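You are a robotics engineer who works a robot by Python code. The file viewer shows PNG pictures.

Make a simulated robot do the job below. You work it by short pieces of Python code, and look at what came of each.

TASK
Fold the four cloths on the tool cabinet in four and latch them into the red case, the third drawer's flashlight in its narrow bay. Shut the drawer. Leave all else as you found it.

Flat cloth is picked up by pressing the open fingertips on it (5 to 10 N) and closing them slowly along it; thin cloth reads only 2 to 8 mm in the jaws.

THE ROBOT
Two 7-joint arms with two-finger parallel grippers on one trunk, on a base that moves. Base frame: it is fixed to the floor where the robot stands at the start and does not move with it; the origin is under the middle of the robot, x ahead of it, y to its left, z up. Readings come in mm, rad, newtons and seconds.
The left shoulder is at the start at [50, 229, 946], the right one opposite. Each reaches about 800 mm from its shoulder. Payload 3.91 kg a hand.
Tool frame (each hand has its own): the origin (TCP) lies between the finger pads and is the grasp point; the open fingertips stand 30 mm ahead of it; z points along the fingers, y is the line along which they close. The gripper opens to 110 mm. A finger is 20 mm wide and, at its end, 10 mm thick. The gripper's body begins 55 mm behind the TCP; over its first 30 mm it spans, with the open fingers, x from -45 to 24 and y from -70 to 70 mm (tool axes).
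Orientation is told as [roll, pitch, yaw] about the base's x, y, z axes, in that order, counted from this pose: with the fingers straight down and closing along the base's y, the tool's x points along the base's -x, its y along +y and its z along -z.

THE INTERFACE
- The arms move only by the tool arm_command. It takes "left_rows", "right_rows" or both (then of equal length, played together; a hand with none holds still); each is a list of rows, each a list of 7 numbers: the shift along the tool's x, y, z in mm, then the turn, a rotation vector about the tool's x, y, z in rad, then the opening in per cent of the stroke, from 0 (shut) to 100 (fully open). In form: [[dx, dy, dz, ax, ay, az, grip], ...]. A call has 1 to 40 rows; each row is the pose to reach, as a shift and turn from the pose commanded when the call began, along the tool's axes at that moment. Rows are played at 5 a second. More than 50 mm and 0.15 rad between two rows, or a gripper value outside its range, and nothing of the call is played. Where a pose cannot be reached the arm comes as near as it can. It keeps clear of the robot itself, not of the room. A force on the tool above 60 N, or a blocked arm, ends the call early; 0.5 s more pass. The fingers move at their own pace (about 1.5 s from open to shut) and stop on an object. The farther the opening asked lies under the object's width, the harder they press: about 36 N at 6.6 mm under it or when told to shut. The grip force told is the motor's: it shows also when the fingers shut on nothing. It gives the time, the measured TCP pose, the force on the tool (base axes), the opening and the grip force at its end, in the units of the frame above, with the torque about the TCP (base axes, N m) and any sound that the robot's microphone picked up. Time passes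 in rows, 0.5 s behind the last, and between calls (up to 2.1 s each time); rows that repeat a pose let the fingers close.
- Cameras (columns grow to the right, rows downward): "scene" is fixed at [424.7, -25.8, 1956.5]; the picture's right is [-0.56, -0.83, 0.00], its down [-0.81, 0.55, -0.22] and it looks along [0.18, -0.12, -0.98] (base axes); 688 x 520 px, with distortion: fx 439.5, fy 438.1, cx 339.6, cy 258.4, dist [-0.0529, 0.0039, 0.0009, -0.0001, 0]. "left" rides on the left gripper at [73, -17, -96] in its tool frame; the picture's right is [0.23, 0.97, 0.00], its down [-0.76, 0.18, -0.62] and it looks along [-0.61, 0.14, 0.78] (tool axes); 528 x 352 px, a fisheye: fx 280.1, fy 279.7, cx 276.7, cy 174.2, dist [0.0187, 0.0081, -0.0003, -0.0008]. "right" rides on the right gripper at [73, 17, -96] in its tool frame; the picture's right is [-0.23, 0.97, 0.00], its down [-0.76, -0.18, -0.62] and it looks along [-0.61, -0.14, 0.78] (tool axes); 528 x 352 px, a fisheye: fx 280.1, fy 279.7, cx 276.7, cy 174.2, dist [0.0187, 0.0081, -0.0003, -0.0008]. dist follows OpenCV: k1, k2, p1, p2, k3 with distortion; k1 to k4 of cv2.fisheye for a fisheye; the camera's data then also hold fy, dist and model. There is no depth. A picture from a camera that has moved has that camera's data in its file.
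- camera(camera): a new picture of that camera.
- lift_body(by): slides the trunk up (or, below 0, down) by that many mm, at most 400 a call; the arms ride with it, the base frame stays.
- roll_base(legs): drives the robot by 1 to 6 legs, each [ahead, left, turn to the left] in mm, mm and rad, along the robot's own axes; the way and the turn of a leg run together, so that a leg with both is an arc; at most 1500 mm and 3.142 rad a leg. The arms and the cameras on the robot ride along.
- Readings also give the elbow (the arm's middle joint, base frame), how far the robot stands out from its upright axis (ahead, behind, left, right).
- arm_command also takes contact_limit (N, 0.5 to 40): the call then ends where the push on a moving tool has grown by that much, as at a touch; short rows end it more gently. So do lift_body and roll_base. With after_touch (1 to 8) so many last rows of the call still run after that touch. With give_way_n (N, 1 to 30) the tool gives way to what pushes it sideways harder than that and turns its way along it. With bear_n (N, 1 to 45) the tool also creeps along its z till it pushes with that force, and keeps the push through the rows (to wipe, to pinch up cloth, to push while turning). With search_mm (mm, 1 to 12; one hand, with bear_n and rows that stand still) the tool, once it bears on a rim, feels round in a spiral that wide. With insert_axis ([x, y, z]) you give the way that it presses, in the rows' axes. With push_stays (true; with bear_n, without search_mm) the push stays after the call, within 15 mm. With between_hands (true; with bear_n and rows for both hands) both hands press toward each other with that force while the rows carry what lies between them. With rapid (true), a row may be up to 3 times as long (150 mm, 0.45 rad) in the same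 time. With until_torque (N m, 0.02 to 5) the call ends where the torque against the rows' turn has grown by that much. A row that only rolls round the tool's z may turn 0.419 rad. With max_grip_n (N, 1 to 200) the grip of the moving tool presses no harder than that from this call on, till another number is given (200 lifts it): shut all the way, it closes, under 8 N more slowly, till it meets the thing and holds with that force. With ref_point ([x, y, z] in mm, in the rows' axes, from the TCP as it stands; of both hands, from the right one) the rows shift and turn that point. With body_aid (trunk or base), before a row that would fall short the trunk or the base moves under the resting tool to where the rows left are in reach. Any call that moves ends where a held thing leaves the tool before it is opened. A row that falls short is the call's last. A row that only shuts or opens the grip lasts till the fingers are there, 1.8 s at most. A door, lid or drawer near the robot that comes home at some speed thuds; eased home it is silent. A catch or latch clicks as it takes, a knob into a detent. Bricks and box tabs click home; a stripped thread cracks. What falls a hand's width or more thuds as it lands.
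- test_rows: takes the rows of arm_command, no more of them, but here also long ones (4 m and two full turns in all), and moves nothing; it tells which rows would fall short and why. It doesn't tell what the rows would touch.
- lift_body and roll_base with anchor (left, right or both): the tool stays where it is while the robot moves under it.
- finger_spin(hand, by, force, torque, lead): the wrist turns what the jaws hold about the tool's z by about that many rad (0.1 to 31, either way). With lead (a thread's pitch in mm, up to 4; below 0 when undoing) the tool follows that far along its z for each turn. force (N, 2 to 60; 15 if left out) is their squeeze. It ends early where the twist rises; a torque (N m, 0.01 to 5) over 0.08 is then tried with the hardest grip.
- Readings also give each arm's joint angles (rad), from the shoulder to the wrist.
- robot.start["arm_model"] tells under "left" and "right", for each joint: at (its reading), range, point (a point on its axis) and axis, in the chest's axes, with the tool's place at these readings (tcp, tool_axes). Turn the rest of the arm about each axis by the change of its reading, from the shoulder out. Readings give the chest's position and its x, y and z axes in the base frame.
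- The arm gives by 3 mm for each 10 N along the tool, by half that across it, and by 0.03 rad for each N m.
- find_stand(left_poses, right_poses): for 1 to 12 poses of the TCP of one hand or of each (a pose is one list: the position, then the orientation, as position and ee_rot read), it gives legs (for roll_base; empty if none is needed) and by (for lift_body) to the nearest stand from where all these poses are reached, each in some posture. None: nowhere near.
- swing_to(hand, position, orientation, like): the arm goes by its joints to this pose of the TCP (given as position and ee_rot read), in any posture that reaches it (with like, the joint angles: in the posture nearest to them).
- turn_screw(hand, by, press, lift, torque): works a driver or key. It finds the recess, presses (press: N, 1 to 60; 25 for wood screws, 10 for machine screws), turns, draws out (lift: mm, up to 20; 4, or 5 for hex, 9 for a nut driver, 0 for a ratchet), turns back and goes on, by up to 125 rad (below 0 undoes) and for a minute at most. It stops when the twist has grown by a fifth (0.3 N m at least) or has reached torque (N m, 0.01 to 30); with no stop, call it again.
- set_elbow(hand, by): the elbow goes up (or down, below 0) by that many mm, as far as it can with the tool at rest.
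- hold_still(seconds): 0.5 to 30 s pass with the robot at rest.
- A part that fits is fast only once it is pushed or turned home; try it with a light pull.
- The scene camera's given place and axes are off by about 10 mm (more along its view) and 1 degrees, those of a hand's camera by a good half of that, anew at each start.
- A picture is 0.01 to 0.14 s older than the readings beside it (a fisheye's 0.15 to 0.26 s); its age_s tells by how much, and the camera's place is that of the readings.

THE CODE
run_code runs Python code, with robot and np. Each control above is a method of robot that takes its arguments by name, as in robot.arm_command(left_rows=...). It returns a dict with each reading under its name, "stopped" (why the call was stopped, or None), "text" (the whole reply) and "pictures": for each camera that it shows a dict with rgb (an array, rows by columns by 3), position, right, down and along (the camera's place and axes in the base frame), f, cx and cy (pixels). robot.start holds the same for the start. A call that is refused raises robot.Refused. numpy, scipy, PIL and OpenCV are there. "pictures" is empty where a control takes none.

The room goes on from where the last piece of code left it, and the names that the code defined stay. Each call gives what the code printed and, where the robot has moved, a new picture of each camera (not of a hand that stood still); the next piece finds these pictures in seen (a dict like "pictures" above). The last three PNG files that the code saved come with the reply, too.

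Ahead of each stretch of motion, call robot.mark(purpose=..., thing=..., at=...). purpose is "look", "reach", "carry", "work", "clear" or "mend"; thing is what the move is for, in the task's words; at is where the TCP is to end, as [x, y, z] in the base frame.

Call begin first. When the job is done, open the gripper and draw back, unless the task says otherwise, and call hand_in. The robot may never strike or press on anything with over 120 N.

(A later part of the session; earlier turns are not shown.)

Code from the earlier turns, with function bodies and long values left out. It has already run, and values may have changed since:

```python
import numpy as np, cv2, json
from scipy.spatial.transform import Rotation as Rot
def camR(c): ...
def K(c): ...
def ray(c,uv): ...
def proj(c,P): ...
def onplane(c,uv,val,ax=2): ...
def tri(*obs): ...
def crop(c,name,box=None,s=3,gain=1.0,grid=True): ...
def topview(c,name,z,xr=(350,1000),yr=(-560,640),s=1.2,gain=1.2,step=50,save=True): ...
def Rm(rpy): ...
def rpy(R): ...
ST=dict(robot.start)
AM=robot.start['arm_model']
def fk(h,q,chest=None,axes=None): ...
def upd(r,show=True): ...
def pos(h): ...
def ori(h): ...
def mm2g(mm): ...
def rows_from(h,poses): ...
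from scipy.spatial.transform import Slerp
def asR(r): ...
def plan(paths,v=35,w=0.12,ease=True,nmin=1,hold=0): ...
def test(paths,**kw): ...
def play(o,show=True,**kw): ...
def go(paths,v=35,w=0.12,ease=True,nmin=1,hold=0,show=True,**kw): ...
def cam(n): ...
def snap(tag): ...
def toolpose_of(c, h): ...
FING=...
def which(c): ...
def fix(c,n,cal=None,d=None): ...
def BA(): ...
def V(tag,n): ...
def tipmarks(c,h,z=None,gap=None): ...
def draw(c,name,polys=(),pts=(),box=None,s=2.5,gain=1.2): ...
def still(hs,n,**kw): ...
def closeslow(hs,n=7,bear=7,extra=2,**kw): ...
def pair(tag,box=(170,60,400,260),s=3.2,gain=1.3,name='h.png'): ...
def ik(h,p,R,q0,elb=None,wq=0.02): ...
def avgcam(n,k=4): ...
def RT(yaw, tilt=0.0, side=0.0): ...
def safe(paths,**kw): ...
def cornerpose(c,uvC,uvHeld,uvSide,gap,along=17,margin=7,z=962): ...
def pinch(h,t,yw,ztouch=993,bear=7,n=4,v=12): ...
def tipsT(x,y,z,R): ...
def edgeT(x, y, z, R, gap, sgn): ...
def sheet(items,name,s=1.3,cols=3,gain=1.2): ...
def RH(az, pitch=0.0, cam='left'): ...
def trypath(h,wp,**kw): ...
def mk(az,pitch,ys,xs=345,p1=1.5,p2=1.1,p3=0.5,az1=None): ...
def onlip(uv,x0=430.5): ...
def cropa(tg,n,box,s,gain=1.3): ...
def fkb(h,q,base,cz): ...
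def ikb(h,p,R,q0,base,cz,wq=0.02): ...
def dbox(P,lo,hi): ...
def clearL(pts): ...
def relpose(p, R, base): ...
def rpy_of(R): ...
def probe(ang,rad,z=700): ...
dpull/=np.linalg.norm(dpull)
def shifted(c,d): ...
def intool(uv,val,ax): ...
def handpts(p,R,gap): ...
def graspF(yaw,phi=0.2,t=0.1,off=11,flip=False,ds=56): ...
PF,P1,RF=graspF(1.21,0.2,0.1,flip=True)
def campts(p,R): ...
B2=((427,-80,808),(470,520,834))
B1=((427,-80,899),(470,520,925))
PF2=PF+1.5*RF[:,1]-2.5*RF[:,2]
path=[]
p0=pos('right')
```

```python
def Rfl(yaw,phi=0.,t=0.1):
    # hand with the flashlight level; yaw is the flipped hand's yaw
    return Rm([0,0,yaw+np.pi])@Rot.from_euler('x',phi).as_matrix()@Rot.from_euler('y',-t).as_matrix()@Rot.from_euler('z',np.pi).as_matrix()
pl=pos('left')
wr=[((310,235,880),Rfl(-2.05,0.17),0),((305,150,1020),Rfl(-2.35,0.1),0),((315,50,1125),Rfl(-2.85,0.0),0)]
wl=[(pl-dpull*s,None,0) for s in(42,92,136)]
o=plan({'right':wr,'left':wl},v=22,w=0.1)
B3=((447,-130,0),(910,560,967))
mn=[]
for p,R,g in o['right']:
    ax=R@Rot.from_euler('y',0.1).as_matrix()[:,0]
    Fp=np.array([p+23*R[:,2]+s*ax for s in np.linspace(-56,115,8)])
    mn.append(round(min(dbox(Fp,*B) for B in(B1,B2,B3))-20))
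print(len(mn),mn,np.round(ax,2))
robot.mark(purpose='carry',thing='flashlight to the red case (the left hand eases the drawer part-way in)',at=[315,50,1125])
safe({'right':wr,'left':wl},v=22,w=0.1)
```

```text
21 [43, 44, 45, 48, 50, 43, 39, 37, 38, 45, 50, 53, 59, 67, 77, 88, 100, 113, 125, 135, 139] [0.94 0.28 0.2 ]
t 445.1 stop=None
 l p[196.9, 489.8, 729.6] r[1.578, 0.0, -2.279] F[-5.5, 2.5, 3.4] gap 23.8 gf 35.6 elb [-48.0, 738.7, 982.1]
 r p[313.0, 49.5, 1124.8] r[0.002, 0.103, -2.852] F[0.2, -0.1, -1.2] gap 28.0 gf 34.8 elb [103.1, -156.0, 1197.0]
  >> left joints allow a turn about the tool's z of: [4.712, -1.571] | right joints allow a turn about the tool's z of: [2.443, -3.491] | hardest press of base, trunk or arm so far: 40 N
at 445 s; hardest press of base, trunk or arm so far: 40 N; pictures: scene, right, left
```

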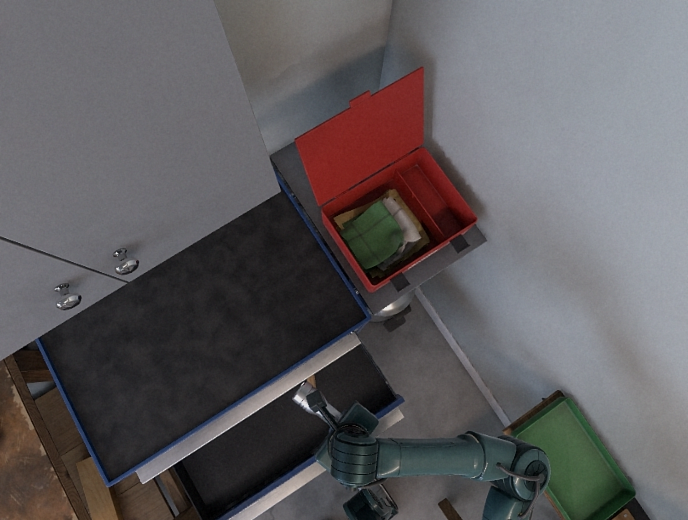

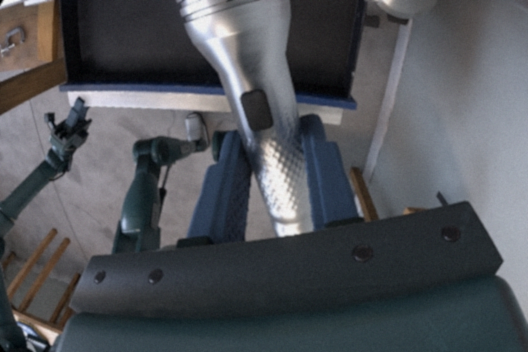

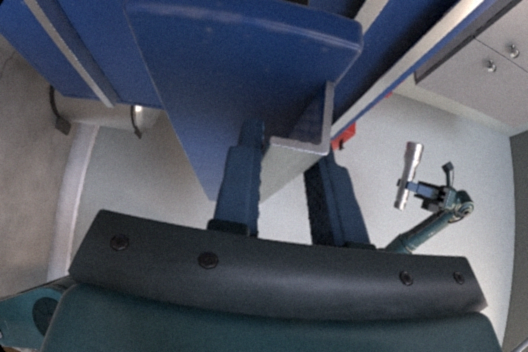

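```python
print(ST['stands out'])
robot.mark(purpose='carry',thing='flashlight to the red case (base returns)',at=[455,-175,1125])
r=upd(robot.roll_base(legs=[[94,-88,0.0],[66,-89,-0.15]],anchor='left'))
print(ST['robot x, y, heading'],ST['stands out'])
```

```text
[530.0, 300.0, 480.0, 570.0]
t 450.6 stop=None
 l p[198.7, 489.9, 729.3] r[1.581, 0.0, -2.274] F[2.6, 2.2, 1.4] gap 23.8 gf 36.5 elb [86.9, 640.7, 1025.0]
 r p[449.9, -174.6, 1124.4] r[0.002, 0.103, -3.002] F[0.1, -0.2, -1.3] gap 28.0 gf 35.1 elb [211.0, -347.0, 1197.0]
  >> hardest press of base, trunk or arm so far: 40 N
[10.0, 151.5, 0.004] [530.0, 300.0, 550.0, 570.0]
at 451 s; hardest press of base, trunk or arm so far: 40 N; pictures: scene, right
```

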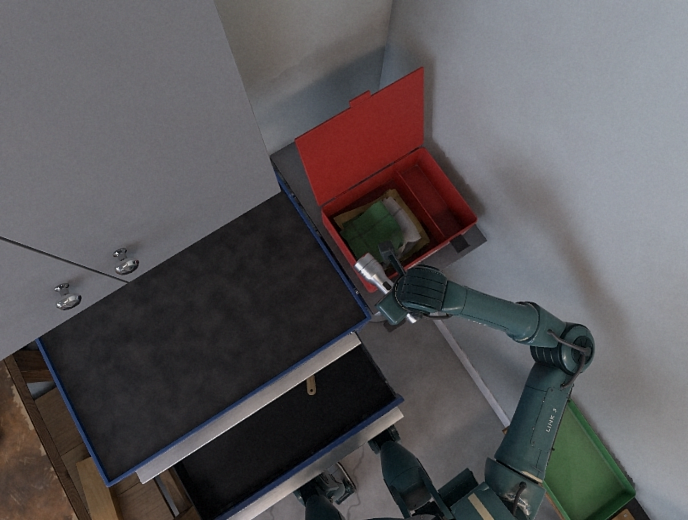

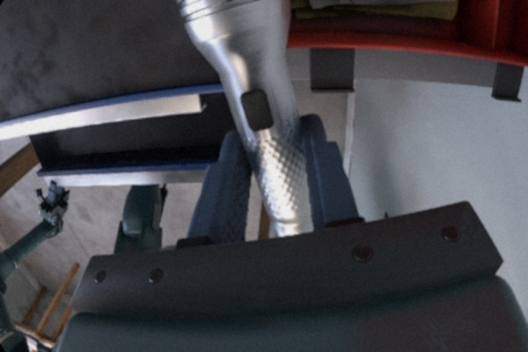

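```python
snap('105');cs=V('104','scene');c5=V('105','right');c95=V('95','right')
print('rim',[np.round(onplane(cs,uv,1050),1).tolist() for uv in[(372,285),(476,219),(423,147),(321,207)]])
print('floor',[np.round(onplane(cs,uv,960),1).tolist() for uv in[(416.5,163.5),(459,222),(401,173),(437,243),(392,179)]])
for z in(1010,1025,1040): print('div',z,[np.round(onplane(cs,uv,z),1).tolist() for uv in[(396,170),(445,237)]])
for z in(1240,1250,1260): print('lid',z,[np.round(onplane(cs,uv,z),1).tolist() for uv in[(294,139),(422,66.5),(349.5,101),(368.5,90),(351,107),(371,96)]])
crop(cs,'s.png',(280,55,440,220),6,1.4)
crop(c5,'r.png',(280,0,528,120),5,1.8)
crop(c95,'r2.png',None,2.5,1.5)
```

```text
rim [[501.9, -154.3, 1050.0], [492.8, -424.7, 1050.0], [694.4, -431.1, 1050.0], [705.5, -161.8, 1050.0]]
floor [[694.7, -431.2, 960.0], [516.8, -425.6, 960.0], [695.9, -384.9, 960.0], [505.1, -350.9, 960.0], [695.5, -357.5, 960.0]]
div 1010 [[694.9, -361.8, 1010.0], [502.0, -358.0, 1010.0]]
div 1025 [[690.6, -356.6, 1025.0], [500.7, -352.8, 1025.0]]
div 1040 [[686.3, -351.3, 1040.0], [499.5, -347.6, 1040.0]]
lid 1240 [[781.5, -165.2, 1240.0], [771.7, -445.2, 1240.0], [788.1, -290.9, 1240.0], [787.1, -332.9, 1240.0], [776.4, -286.2, 1240.0], [774.3, -329.5, 1240.0]]
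lid 1250 [[776.5, -163.3, 1250.0], [766.9, -439.4, 1250.0], [783.1, -287.3, 1250.0], [782.1, -328.7, 1250.0], [771.5, -282.6, 1250.0], [769.4, -325.3, 1250.0]]
lid 1260 [[771.6, -161.4, 1260.0], [762.0, -433.6, 1260.0], [778.0, -283.6, 1260.0], [777.1, -324.5, 1260.0], [766.6, -279.0, 1260.0], [764.6, -321.1, 1260.0]]
at 451 s; hardest press of base, trunk or arm so far: 40 N; pictures: s.png, r.png, r2.png
```

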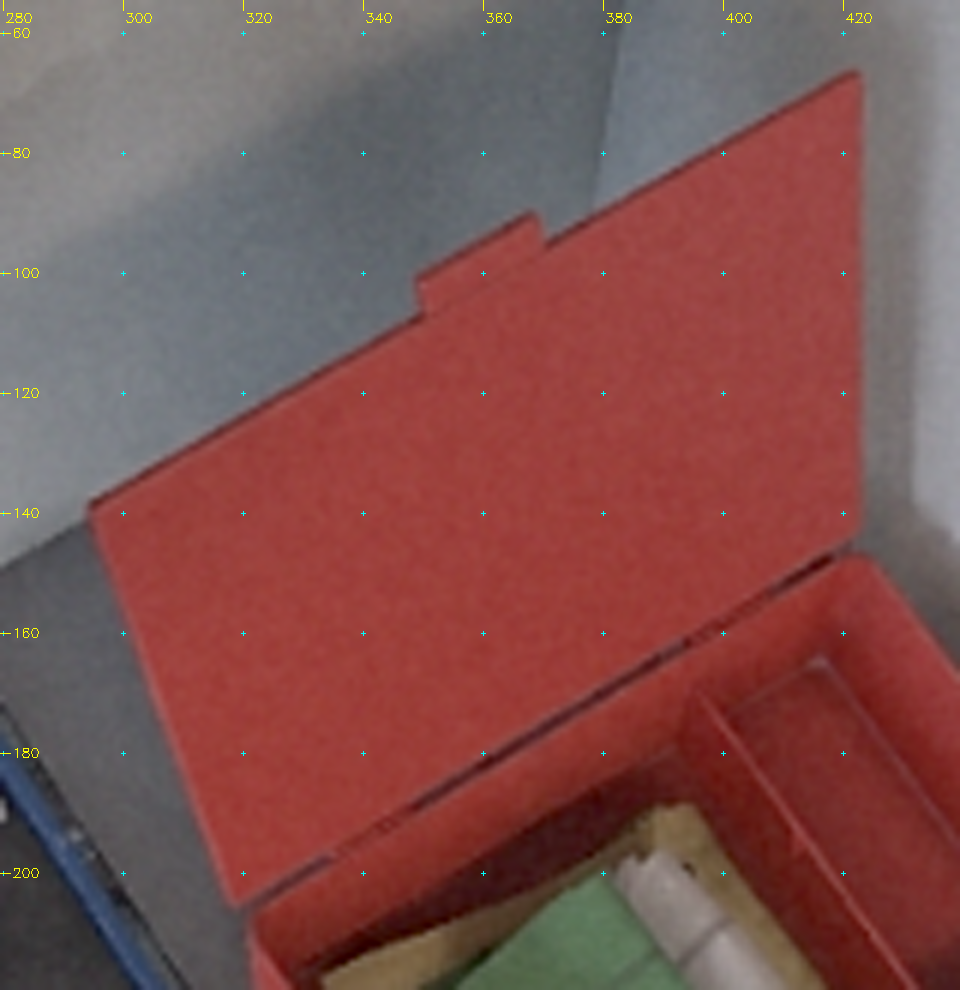

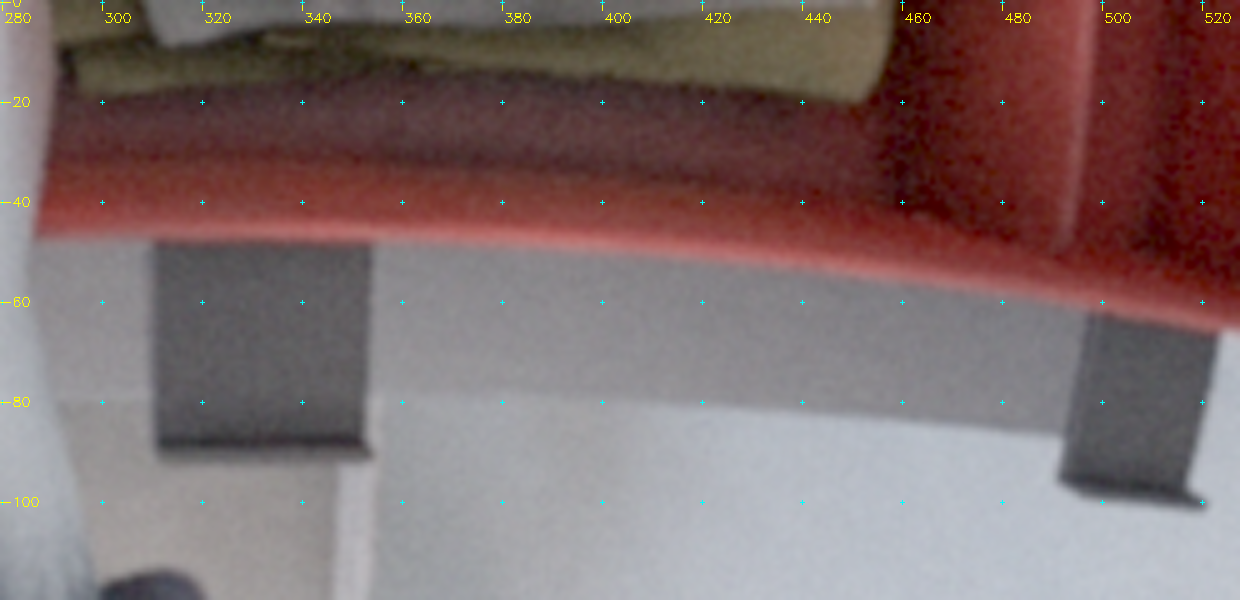

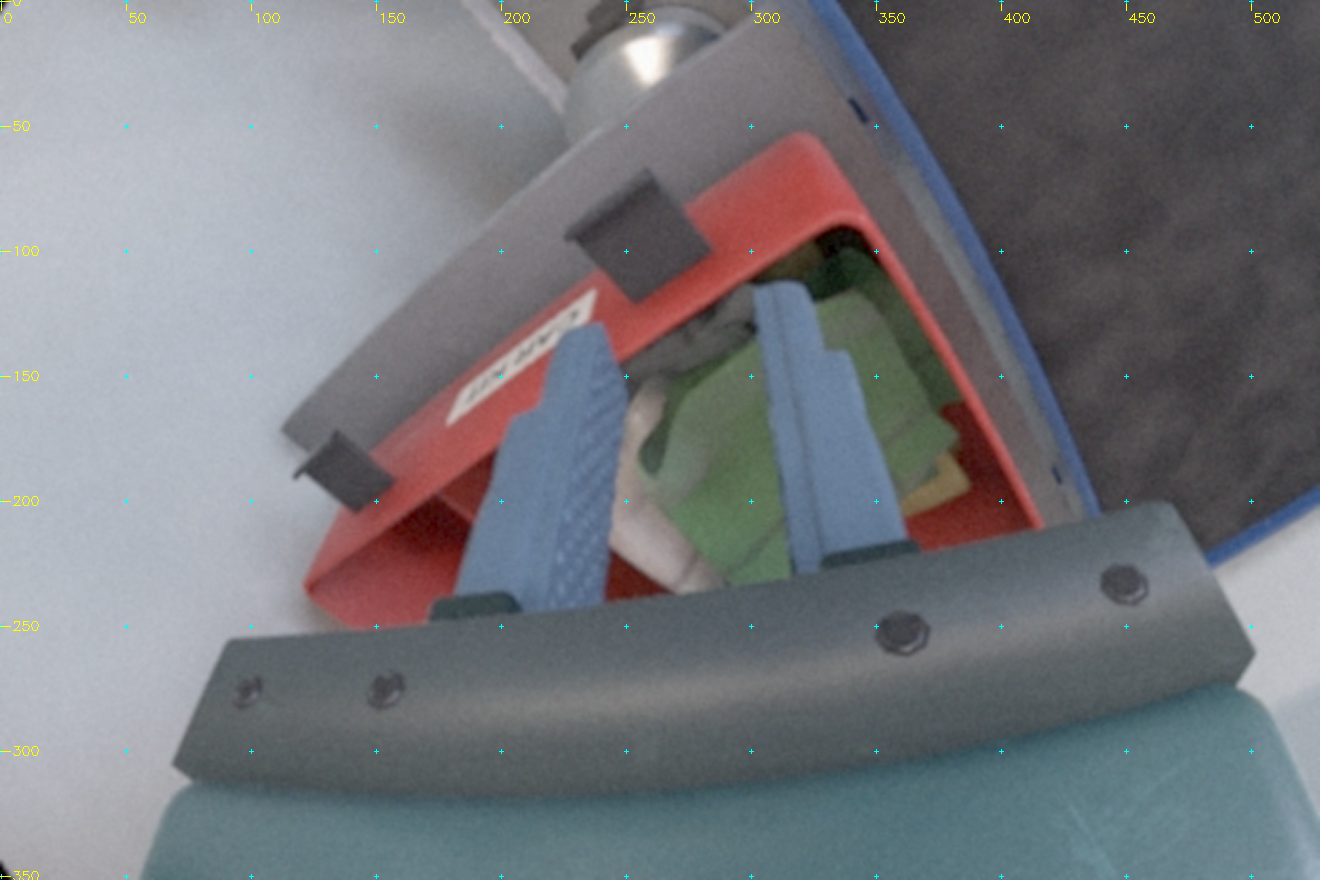

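```python
HG=np.array([702.,-297,1053])
def lidpt(a,r): return HG+r*np.array([-np.cos(a),0.03*np.cos(a),np.sin(a)])
def seqsim(base,cz,seq,q0):
    q=q0.copy();p0,R0_=fkb('right',q,base,cz)[:2]
    for name,p,R in seq:
        p=np.array(p,float);sl=Slerp([0,1],Rot.from_matrix([R0_,R]));em=0;ym=0
        for s in np.linspace(0,1,9)[1:]:
            q,e,pts=ikb('right',p0+s*(p-p0),sl(s).as_matrix(),q,base,cz);em=max(em,e);ym=min(ym,pts[3][1])
        p0,R0_=p,R
        print('  %-8s'%name,np.round(q,2),'err',round(em,1),'elb',np.round(pts[3]),'ymin',round(ym),'d',round(np.linalg.norm(pts[5]-pts[1])))
print(np.round(AM['right']['range'],2).tolist())
seq=[('over',(570,-391,1110),Rfl(-3.17)),('in',(570,-391,1002),Rfl(-3.17)),('out',(570,-385,1110),Rfl(-3.17)),('up',(660,-320,1270),RT(-2.1,0.5)),
 ('lid0',lidpt(1.88,215),RT(-np.pi/2,0.7)),('lid1',lidpt(1.3,220),RT(-np.pi/2,0.85)),('lid2',lidpt(0.7,225),RT(-np.pi/2,1.1)),('lid3',lidpt(0.05,235),RT(-np.pi/2,1.35)),
 ('clR0',(445,-368,1015),RT(-np.pi/2,1.3)),('clR1',(460,-368,1055),RT(-np.pi/2,1.3)),('clL0',(445,-210,1015),RT(-np.pi/2,1.3)),('clL1',(465,-210,1055),RT(-np.pi/2,1.3))]
for base in[(75,149,0.004),(110,149,0.004)]:
    print(base);seqsim(base,1194,seq,np.array(ST['right_joint angles']))
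```

```text
[[-1.15, 2.97], [-0.4, 2.57], [-2.57, 2.57], [0.03, 2.51], [-2.86, 2.86], [-2.01, 2.01], [-3.0, 3.0]]
(75, 149, 0.004)
  over     [ 1.57  1.15 -1.18  1.12 -1.75  1.82 -0.03] err 0.0 elb [ 269. -355. 1201.] ymin -362 d 538
  in       [ 1.33  1.2  -1.23  1.19 -1.69  1.55 -0.  ] err 0.0 elb [ 253. -362. 1170.] ymin -362 d 528
  out      [ 1.56  1.15 -1.18  1.14 -1.74  1.82 -0.01] err 0.0 elb [ 269. -355. 1201.] ymin -362 d 535
  up       [ 1.86  0.89 -1.14  0.95 -1.84  1.71 -1.02] err 0.0 elb [ 324. -308. 1262.] ymin -351 d 561
  lid0     [ 1.85  0.59 -1.16  0.47 -1.88  1.34 -1.72] err 0.0 elb [ 379. -237. 1277.] ymin -302 d 602
  lid1     [ 1.7   1.17 -1.1   1.49 -1.82  1.36 -1.29] err 0.0 elb [ 260. -358. 1221.] ymin -358 d 476
  lid2     [ 1.53  1.75 -1.21  2.13 -1.89  0.83 -1.03] err 0.0 elb [  88. -388. 1203.] ymin -390 d 330
  lid3     [ 1.97  2.14 -2.17  2.33 -2.84  0.32 -0.6 ] err 0.0 elb [ -12. -350. 1123.] ymin -386 d 277
  clR0     [ 1.78  2.15 -2.12  2.08 -2.8  -0.   -0.63] err 0.0 elb [ -25. -349. 1152.] ymin -349 d 344
  clR1     [ 1.6   2.1  -1.9   2.1  -2.73  0.04 -0.57] err 0.0 elb [ -13. -358. 1183.] ymin -358 d 338
  clL0     [ 2.25  2.34 -2.55  2.49 -2.84  0.5  -0.88] err 16.1 elb [ -26. -311. 1051.] ymin -355 d 232
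  clL1     [ 2.36  2.21 -2.55  2.49 -2.84  0.63 -0.77] err 14.7 elb [  13. -335. 1057.] ymin -335 d 232
(110, 149, 0.004)
  over     [ 1.53  1.27 -1.16  1.29 -1.69  1.82  0.03] err 0.0 elb [ 269. -371. 1197.] ymin -371 d 511
  in       [ 1.31  1.33 -1.25  1.36 -1.65  1.53  0.05] err 0.0 elb [ 251. -376. 1176.] ymin -376 d 500
  out      [ 1.53  1.28 -1.16  1.32 -1.69  1.82  0.05] err 0.0 elb [ 269. -371. 1197.] ymin -376 d 507
  up       [ 1.83  1.   -1.09  1.15 -1.81  1.76 -0.94] err 0.0 elb [ 334. -331. 1249.] ymin -368 d 533
  lid0     [ 1.79  0.78 -1.13  0.85 -1.88  1.41 -1.55] err 0.0 elb [ 385. -285. 1253.] ymin -326 d 572
  lid1     [ 1.68  1.27 -1.05  1.63 -1.79  1.39 -1.25] err 0.0 elb [ 268. -370. 1216.] ymin -370 d 449
  lid2     [ 1.56  1.88 -1.22  2.23 -1.83  0.82 -1.06] err 0.0 elb [  86. -382. 1202.] ymin -390 d 306
  lid3     [ 1.91  2.29 -2.12  2.4  -2.66  0.27 -0.82] err 0.0 elb [ -16. -325. 1121.] ymin -377 d 259
  clR0     [ 1.66  2.25 -2.07  2.13 -2.62 -0.08 -0.83] err 0.0 elb [ -19. -333. 1168.] ymin -333 d 332
  clR1     [ 1.53  2.21 -1.87  2.16 -2.56 -0.03 -0.75] err 0.0 elb [  -9. -341. 1196.] ymin -341 d 323
  clL0     [ 2.21  2.55 -2.54  2.49 -2.65  0.37 -1.21] err 25.7 elb [ -31. -264. 1031.] ymin -336 d 232
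  clL1     [ 2.43  2.55 -2.46  2.49 -2.34  0.61 -1.44] err 37.8 elb [  10. -265.  994.] ymin -265 d 232
at 451 s; hardest press of base, trunk or arm so far: 40 N; pictures: none, as the robot has not moved
```

```python
pl=pos('left')
robot.mark(purpose='carry',thing='flashlight to the narrow bay (drawer eased in to make room)',at=[565,-391,1110])
r=safe({'left':[(pl-dpull*92,None,0)],'right':[((470,-330,1118),Rfl(-3.15),0)]},v=20)
if r is not None and r['stopped'] is None:
    r=upd(robot.roll_base(legs=[[78,18,0.0]],anchor='left'))
    print(ST['robot x, y, heading'],ST['stands out'])
snap('106')
```

```text
t 453.0 stop=None
 l p[286.7, 487.1, 729.3] r[1.579, 0.0, -2.279] F[-5.9, -1.9, 3.8] gap 23.8 gf 36.2 elb [115.0, 636.1, 1025.9]
 r p[469.4, -330.6, 1118.3] r[-0.002, 0.098, 3.133] F[0.1, 0.1, -1.5] gap 28.0 gf 34.9 elb [173.9, -364.0, 1194.9]
  >> left joints allow a turn about the tool's z of: [4.712, -1.571] | right joints allow a turn about the tool's z of: [2.793, -3.142] | hardest press of base, trunk or arm so far: 40 N
t 455.2 stop=None
 l p[288.9, 487.4, 729.3] r[1.58, 0.0, -2.276] F[-3.3, -3.4, 3.1] gap 23.8 gf 36.4 elb [167.9, 657.8, 1024.0]
 r p[548.9, -311.1, 1118.6] r[-0.002, 0.098, 3.135] F[-0.1, 0.0, -1.4] gap 28.0 gf 35.4 elb [254.1, -346.2, 1194.9]
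  >> hardest press of base, trunk or arm so far: 40 N
[86.7, 171.2, 0.008] [550.0, 300.0, 550.0, 580.0]
at 455 s; hardest press of base, trunk or arm so far: 40 N; pictures: scene, right, left
```

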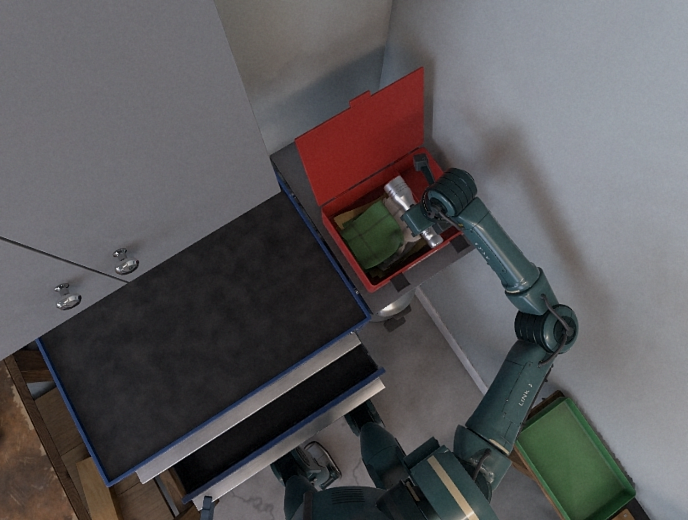

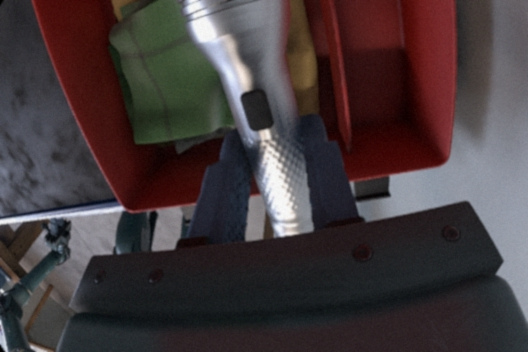

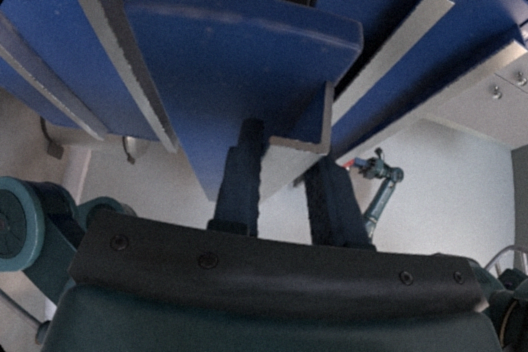

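```python
c6,cs6=V('106','right'),V('106','scene');c5=V('105','right')
crop(c6,'r.png',(290,0,480,220),5,1.8)
crop(cs6,'s.png',(370,160,470,260),9,1.5)
print('front rim',[np.round(onplane(c6,uv,1050),1).tolist() for uv in[(130,210),(170,207),(400,173),(443,165)]])
print('right rim',[np.round(onplane(c6,uv,1050),1).tolist() for uv in[(451,150),(456,70),(455,0)]])
print('div top front',tri((c6,(350,148)),(c5,(492,50))),tri((c6,(350,148)),(c95,(175,197))))
print('div',[np.round(onplane(c6,uv,1025),1).tolist() for uv in[(350,148),(343,80),(330,0)]])
print('floor',[np.round(onplane(c6,uv,961),1).tolist() for uv in[(409,118),(403,0),(335,125)]])
zf=pos('right')[2]-23
print('ends',[np.round(onplane(cs6,uv,zf),1).tolist() for uv in[(391,179.5),(436.5,246)]],pos('right'))
```

```text
front rim [[495.9, -160.5, 1050.0], [492.2, -203.0, 1050.0], [486.4, -391.2, 1050.0], [486.0, -428.6, 1050.0]]
right rim [[498.4, -434.7, 1050.0], [560.8, -435.8, 1050.0], [607.6, -437.6, 1050.0]]
div top front (array([ 494. , -360. , 1014.2]), [1.5, 1.5]) (array([ 502.9, -356. , 1023.4]), [2.6, 2.6])
div [[501.6, -357.7, 1025.0], [557.5, -359.3, 1025.0], [614.8, -360.2, 1025.0]]
floor [[488.5, -434.1, 961.0], [607.8, -437.7, 961.0], [495.0, -354.4, 961.0]]
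ends [[659.0, -310.4, 1095.6], [489.5, -302.5, 1095.6]] [ 548.9 -311.1 1118.6]
at 455 s; hardest press of base, trunk or arm so far: 40 N; pictures: r.png, s.png
```

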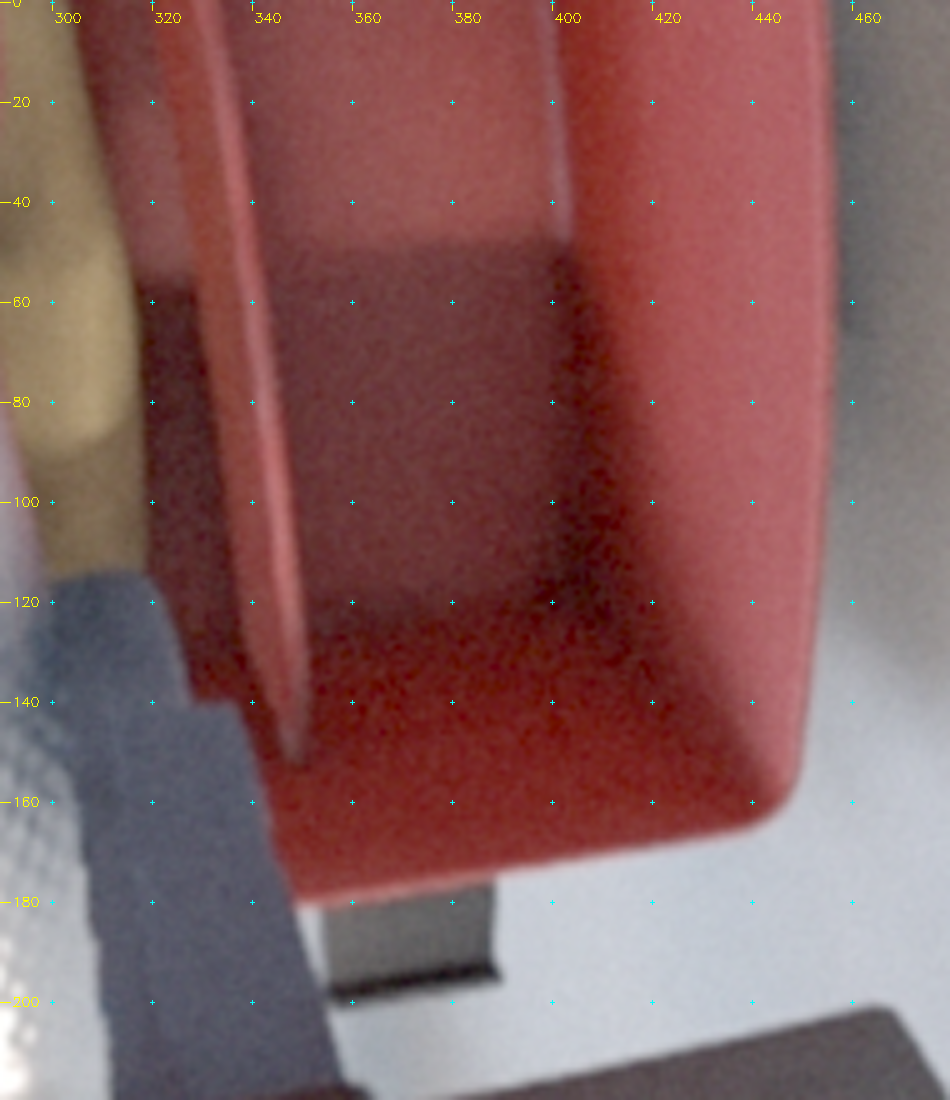

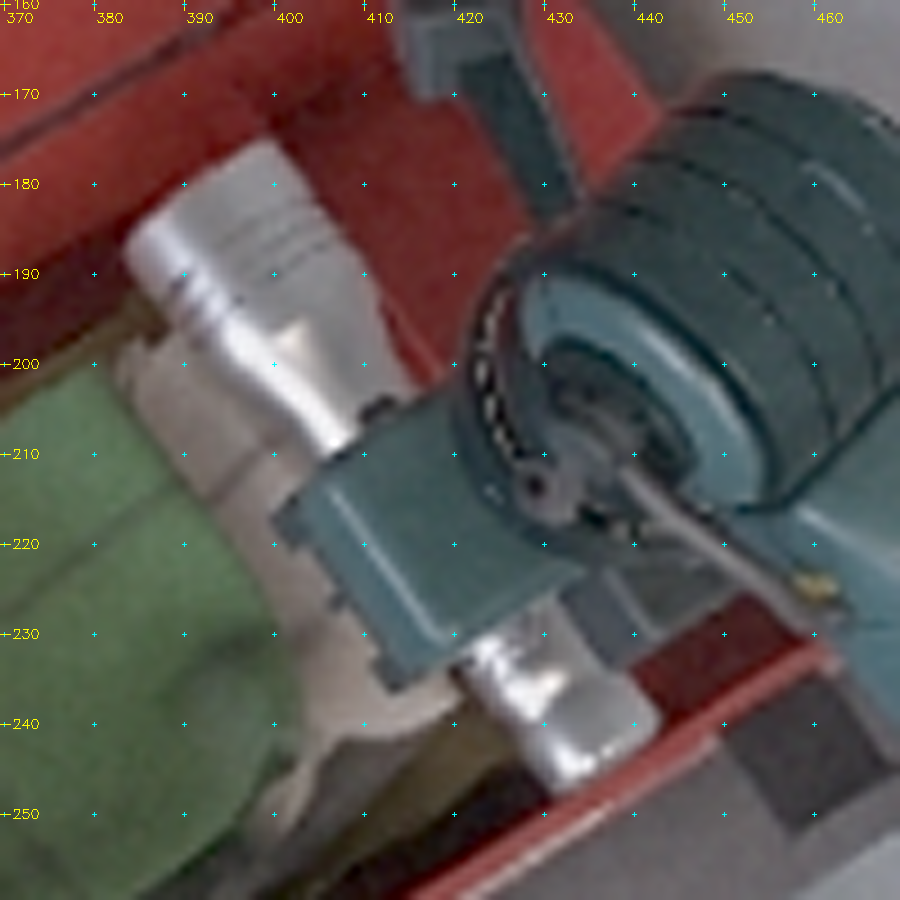

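```python
print('shelf corner',tri((cs,(486,240)),(c95,(112,171))),onplane(cs,(486,240),955),onplane(cs,(475,225),955))
print('baseboard',[np.round(onplane(cs,uv,0)).tolist() for uv in[(413,292),(500,424)]],[np.round(onplane(cs,uv,80)).tolist() for uv in[(420,288),(507,420)]])
crop(cs,'s.png',(380,40,520,330),3.5,1.6)
c4r=V('104','right')
print(trypath('right',[((562,-395,1095),Rfl(-3.155),0),((562,-396,1000),Rfl(-3.155),0)],v=20))
q=np.array(ST['right_joint angles'])
for p in[(562,-395,1095),(562,-396,1000)]:
    q,e,er,pts=ik('right',np.array(p),Rfl(-3.155),q);print(np.round(q,2),np.round(pts[3:]).tolist())
```

```text
shelf corner (array([ 443.3, -450. ,  964. ]), [2.0, 2.0]) [ 445.477 -453.633  955.   ] [ 489.61  -454.834  955.   ]
baseboard [[462.0, -435.0, 0.0], [-209.0, -407.0, -0.0]] [[458.0, -454.0, 80.0], [-188.0, -425.0, 80.0]]
(11, 'every row is in reach')
[ 1.51  1.22 -1.15  1.13 -1.74  1.79 -0.1 ] [[261.0, -342.0, 1194.0], [351.0, -373.0, 1220.0], [543.0, -395.0, 1284.0], [549.0, -395.0, 1229.0]]
[ 1.31  1.26 -1.21  1.18 -1.68  1.54 -0.08] [[247.0, -347.0, 1171.0], [341.0, -376.0, 1175.0], [543.0, -396.0, 1189.0], [549.0, -396.0, 1134.0]]
at 455 s; hardest press of base, trunk or arm so far: 40 N; pictures: scene, s.png
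```

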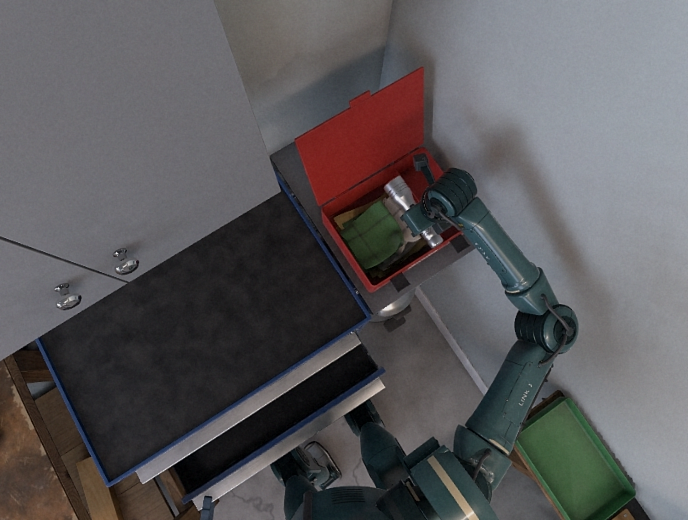

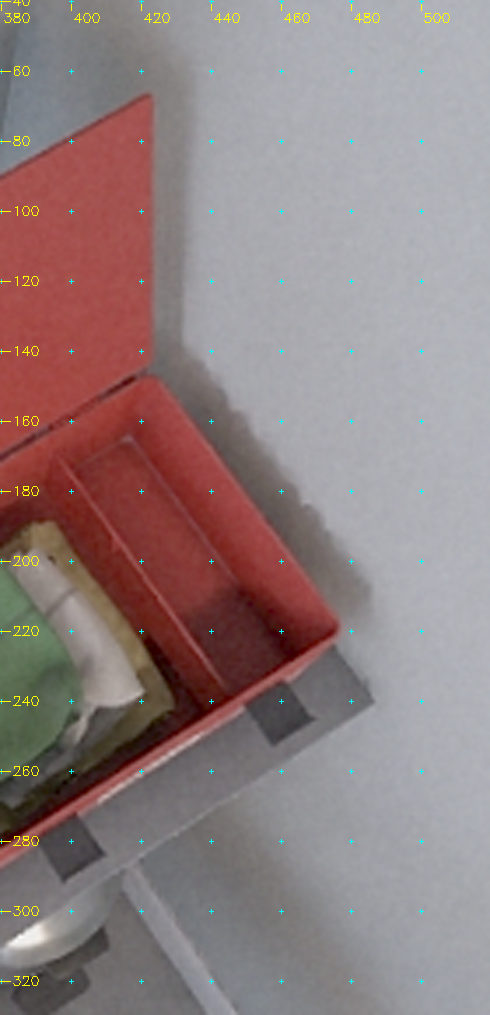

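```python
c=V('103','right');pr=np.array([364.0,295.0,745.6]);Rr=Rm([0.201,0.101,-1.913])
crop(c,'r.png',(320,90,440,240),7,1.5)
for uv in[(335,108),(353,107),(368,132),(381,133),(415,203),(424,207),(365,220)]:
    print(uv,intool(uv,10,0),intool(uv,7,0))
for uv in[(209,136),(198,138),(183,169),(172,173),(143,241),(131,245),(163,247)]:
    print(uv,intool(uv,10,0))
print(FING if 'FING' in globals() else None)
```

```text
(335, 108) [10.  33.  31.3] [ 7.  33.7 37.4]
(353, 107) [10.  41.8 29. ] [ 7.  42.9 35. ]
(368, 132) [10.  42.6  3.7] [ 7.  43.8  8.4]
(381, 133) [10.  47.7  1.3] [ 7.  49.   5.9]
(415, 203) [ 10.   46.5 -40.2] [  7.   47.9 -37.5]
(424, 207) [ 10.   48.7 -42.5] [  7.   50.1 -39.9]
(365, 220) [ 10.   29.9 -43. ] [  7.   30.4 -40.4]
(209, 136) [ 10.  -33.5  28.6]
(198, 138) [ 10.  -40.2  29.3]
(183, 169) [ 10.  -40.9   2.1]
(172, 173) [ 10.  -46.4   0.7]
(143, 241) [ 10.  -46.2 -39.3]
(131, 245) [ 10.  -51.4 -40.8]
(163, 247) [ 10.  -36.1 -42.9]
{'left': [((1, -55), (181.3, 105.3)), ((-1, -55), (180.1, 137.5)), ((1, 55), (383.1, 145.5)), ((-1, 55), (369.1, 172.1))], 'right': [((1, -55), (174.5, 144.1)), ((-1, -55), (187.7, 170.1)), ((1, 55), (377.5, 102.1)), ((-1, 55), (378.5, 133.5))]}
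at 455 s; hardest press of base, trunk or arm so far: 40 N; pictures: r.png
```

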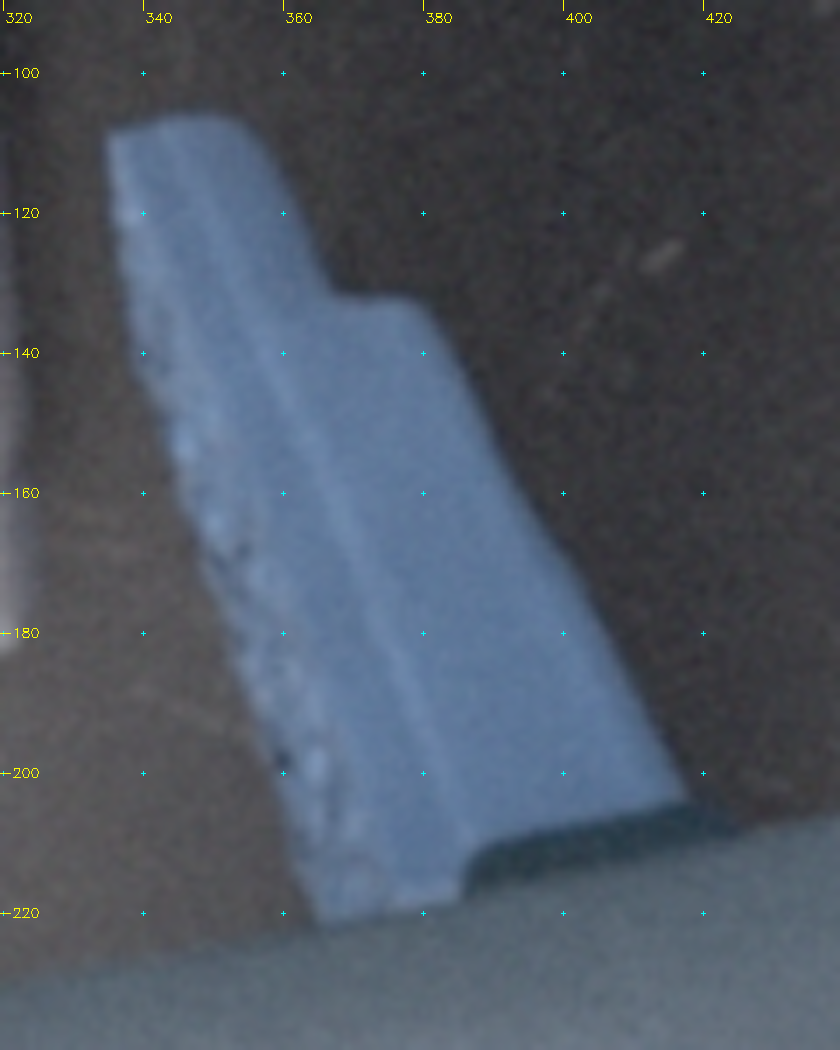

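```python
RB=Rfl(-3.155,0.0,0.09)
robot.mark(purpose='carry',thing='flashlight into the narrow bay',at=[562,-395,1002])
safe({'right':[((558,-375,1108),RB,0),((562,-394.5,1080),RB,0)]},v=18)
snap('107');c7=V('107','right')
draw(c7,'r.png',polys=[[(490,-358.5,1024),(690,-363,1024)],[(488,-434,1050),(690,-439,1050)],[(488,-434,961),(690,-439,961)]],s=2.4,gain=1.7)
crop(V('107','scene'),'s.png',(380,120,510,260),7,1.5)
```

```text
t 457.2 stop=None
 l p[288.9, 487.4, 729.3] r[1.58, 0.0, -2.276] F[0.0, 0.0, 1.9] gap 23.8 gf 35.6 elb [167.9, 657.8, 1024.0]
 r p[561.7, -394.9, 1079.2] r[0.005, 0.087, 3.126] F[0.1, 0.0, -1.1] gap 28.0 gf 35.3 elb [259.0, -342.9, 1188.0]
  >> right joints allow a turn about the tool's z of: [2.967, -2.793] | hardest press of base, trunk or arm so far: 40 N
at 457 s; hardest press of base, trunk or arm so far: 40 N; pictures: scene, right, r.png, s.png
```

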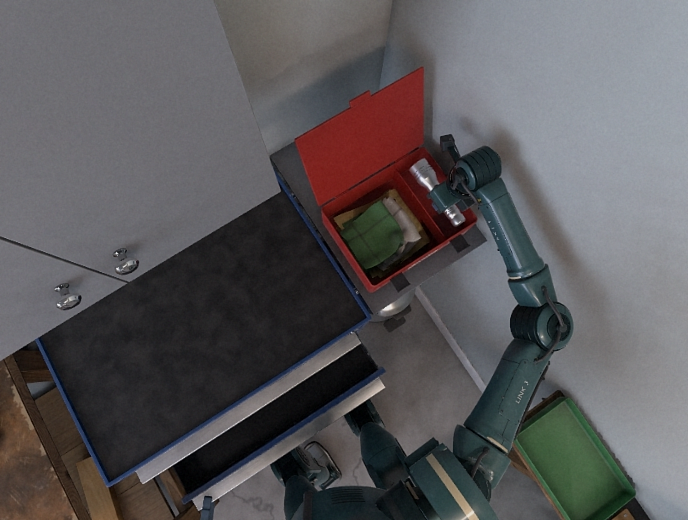

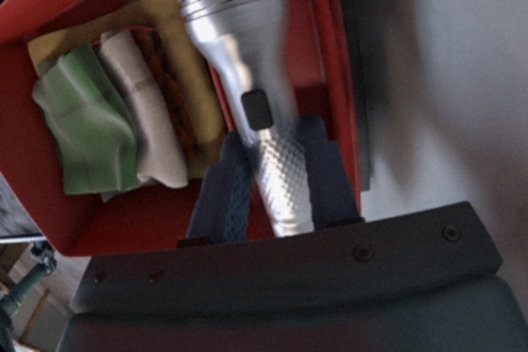

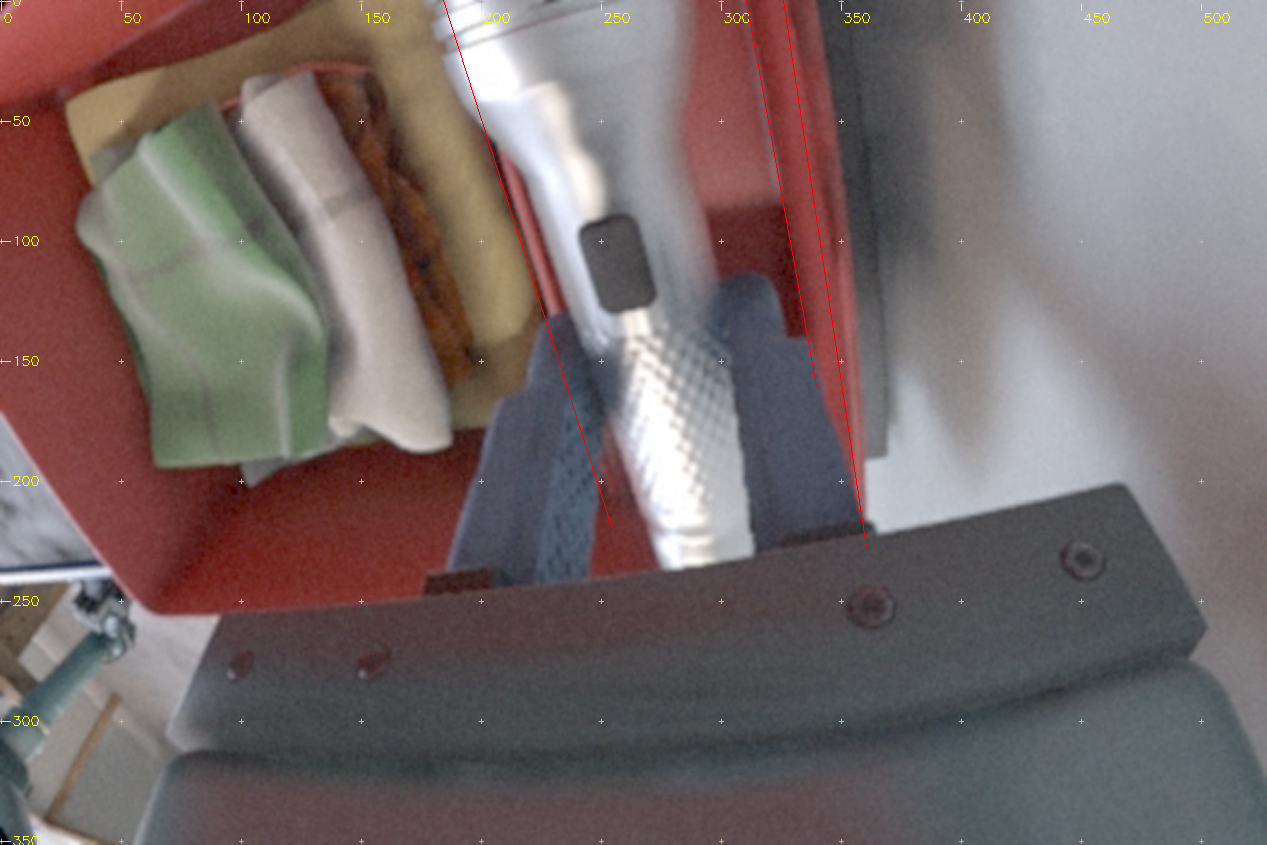

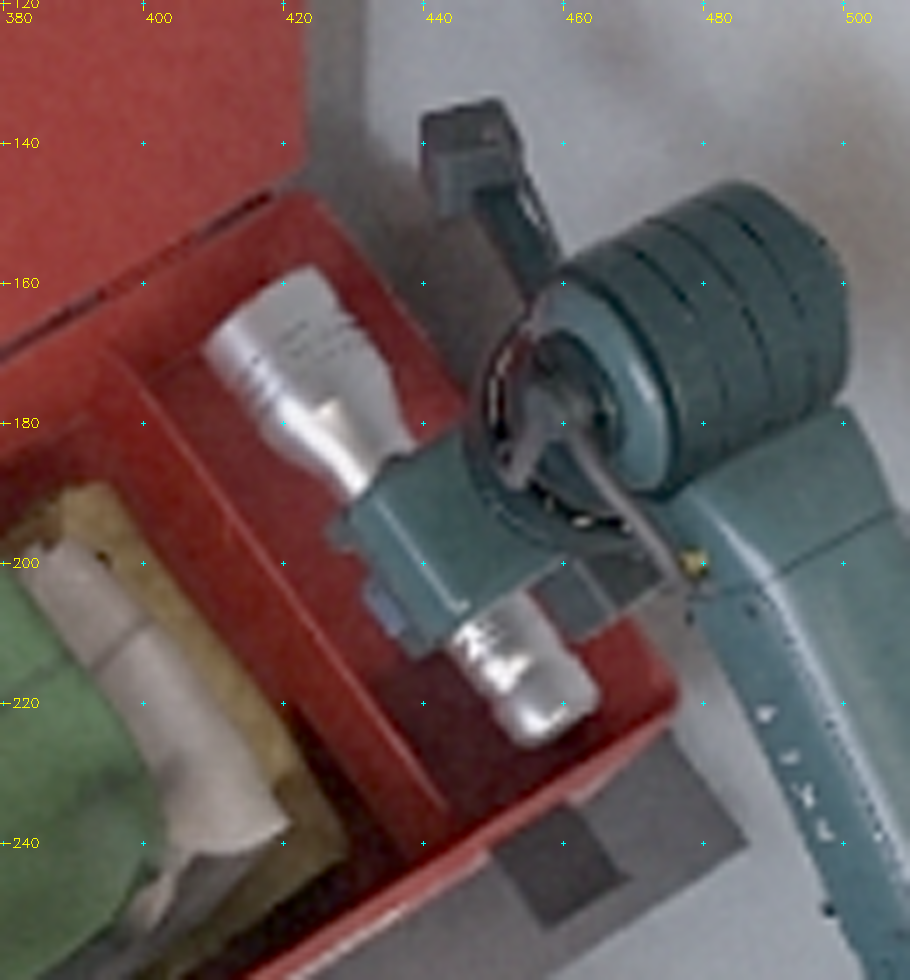

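```python
crop(c7,'r.png',(180,0,400,220),5,1.9)
for z in(1040,1045,1050,1055):
    print('rim',z,[np.round(onplane(c7,uv,z),1)[:2].tolist() for uv in[(342,0),(353,100),(359,190)]],[np.round(onplane(c6,uv,z),1)[:2].tolist() for uv in[(456,0),(457,70),(452,150)]])
for z in(1015,1020,1025,1030):
    print('div',z,[np.round(onplane(c7,uv,z),1)[:2].tolist() for uv in[(211,70),(231,128)]],[np.round(onplane(c6,uv,z),1)[:2].tolist() for uv in[(343,80),(330,0)]])
for z in(955,960,965):
    print('floor edge',z,[np.round(onplane(c7,uv,z),1)[:2].tolist() for uv in[(311,20),(323,83)]],[np.round(onplane(c6,uv,z),1)[:2].tolist() for uv in[(400,10),(403,45)]])
print('shelf edge',[np.round(onplane(c7,uv,957),1).tolist() for uv in[(369,189),(362,60)]])
print('front rim',[np.round(onplane(c7,uv,1050),1).tolist() for uv in[(65,255),(170,250)]])
```

```text
rim 1040 [[625.3, -442.0], [572.8, -439.0], [512.1, -436.6]] [[607.4, -444.7], [557.7, -442.8], [491.6, -441.8]]
rim 1045 [[625.3, -440.9], [574.6, -438.1], [516.1, -435.8]] [[607.5, -441.5], [559.2, -439.7], [494.9, -438.7]]
rim 1050 [[625.3, -439.9], [576.5, -437.1], [520.1, -434.9]] [[607.6, -438.4], [560.7, -436.6], [498.3, -435.6]]
rim 1055 [[625.3, -438.9], [578.4, -436.2], [524.1, -434.1]] [[607.8, -435.2], [562.2, -433.5], [501.6, -432.5]]
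div 1015 [[602.4, -362.8], [562.1, -363.0]] [[554.8, -360.8], [614.9, -361.8]]
div 1020 [[603.1, -364.3], [564.0, -364.5]] [[556.2, -360.0], [614.9, -361.0]]
div 1025 [[603.8, -365.8], [565.9, -366.0]] [[557.5, -359.3], [614.8, -360.2]]
div 1030 [[604.5, -367.3], [567.8, -367.5]] [[558.9, -358.5], [614.7, -359.4]]
floor edge 955 [[613.6, -432.4], [560.8, -431.6]] [[598.4, -435.7], [564.1, -434.6]]
floor edge 960 [[613.9, -431.9], [562.3, -431.2]] [[598.6, -433.7], [565.0, -432.7]]
floor edge 965 [[614.2, -431.5], [563.7, -430.7]] [[598.9, -431.7], [565.9, -430.7]]
shelf edge [[444.2, -460.9, 957.0], [574.7, -466.4, 957.0]]
front rim [[497.5, -167.3, 1050.0], [493.6, -294.3, 1050.0]]
at 457 s; hardest press of base, trunk or arm so far: 40 N; pictures: r.png
```

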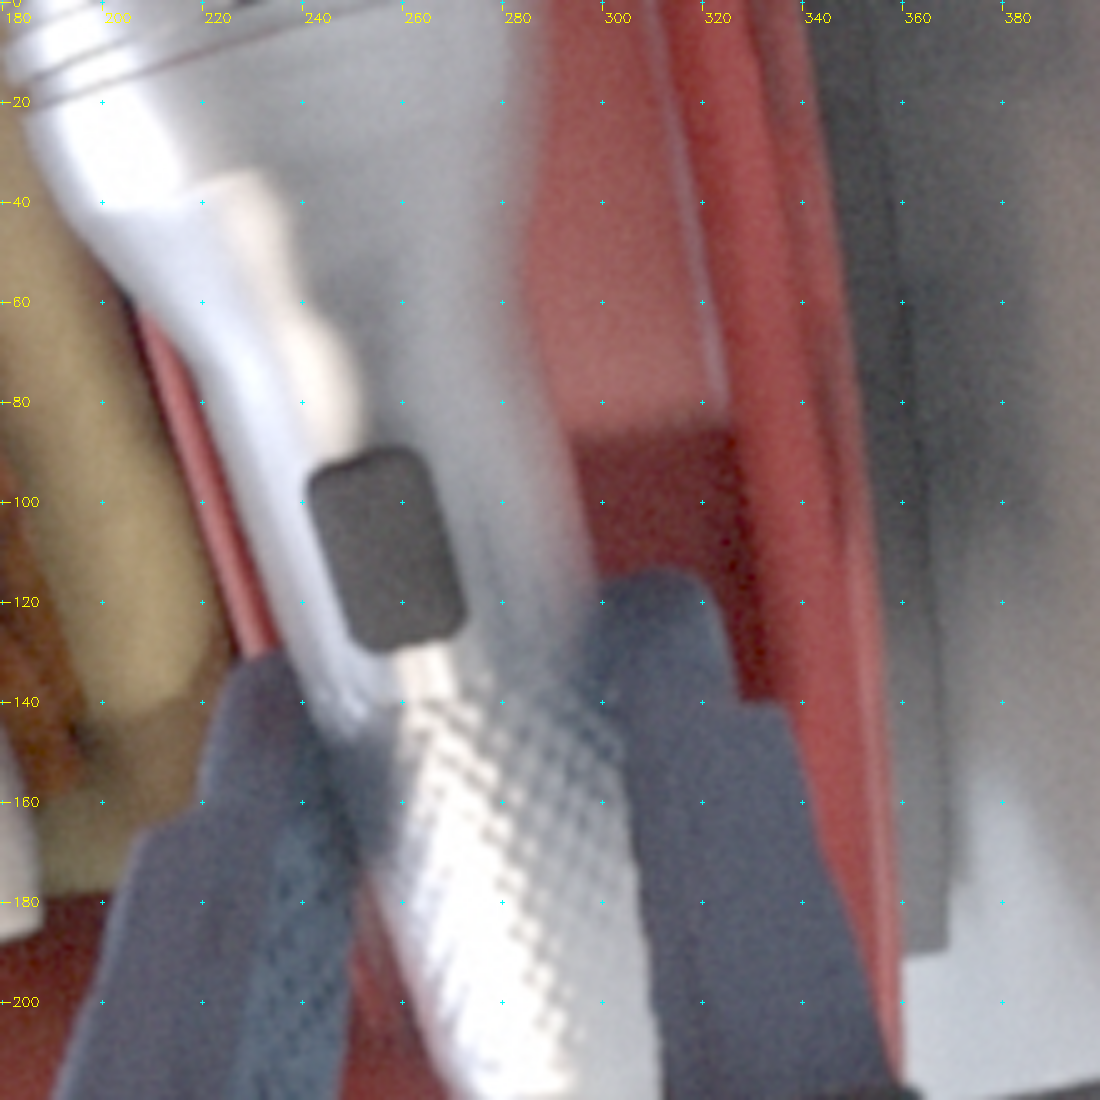

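```python
safe({'right':[((562,-397.5,1052),RB,0),((562,-398,1030),RB,0)]},v=14,ease=False)
safe({'right':[((562,-398,996),RB,0)]},v=4,contact_limit=3)
```

```text
t 458.4 stop=None
 l p[288.8, 487.4, 729.3] r[1.58, 0.0, -2.276] F[0.1, 0.0, 2.2] gap 23.8 gf 35.8 elb [167.9, 657.8, 1024.0]
 r p[561.9, -397.9, 1030.0] r[-0.002, 0.091, 3.126] F[0.1, -0.2, -1.4] gap 28.0 gf 35.2 elb [252.1, -345.9, 1175.9]
  >> right joints allow a turn about the tool's z of: [2.967, -2.793] | hardest press of base, trunk or arm so far: 40 N
t 461.0 stop=stopped in row 10 (right hand): the force on the tool changed by as much as was asked; the commanded pose now lies on the row's line, as far along as the tool got
 l p[288.8, 487.4, 729.3] r[1.58, 0.0, -2.276] F[-0.1, -0.4, 1.6] gap 23.8 gf 36.1 elb [167.9, 657.8, 1024.0]
 r p[562.4, -397.9, 1001.8] r[0.0, 0.091, 3.126] F[0.0, 0.0, -1.3] gap 28.0 gf 35.0 elb [250.1, -346.1, 1168.1]
  >> right joints allow a turn about the tool's z of: [2.967, -2.793] | hardest press of base, trunk or arm so far: 40 N | stopped in row 10 (right hand): the force on the tool changed by as much as was asked; the commanded pose now lies on the row's line, as far along as the tool got
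at 461 s; hardest press of base, trunk or arm so far: 40 N; pictures: scene, right
```

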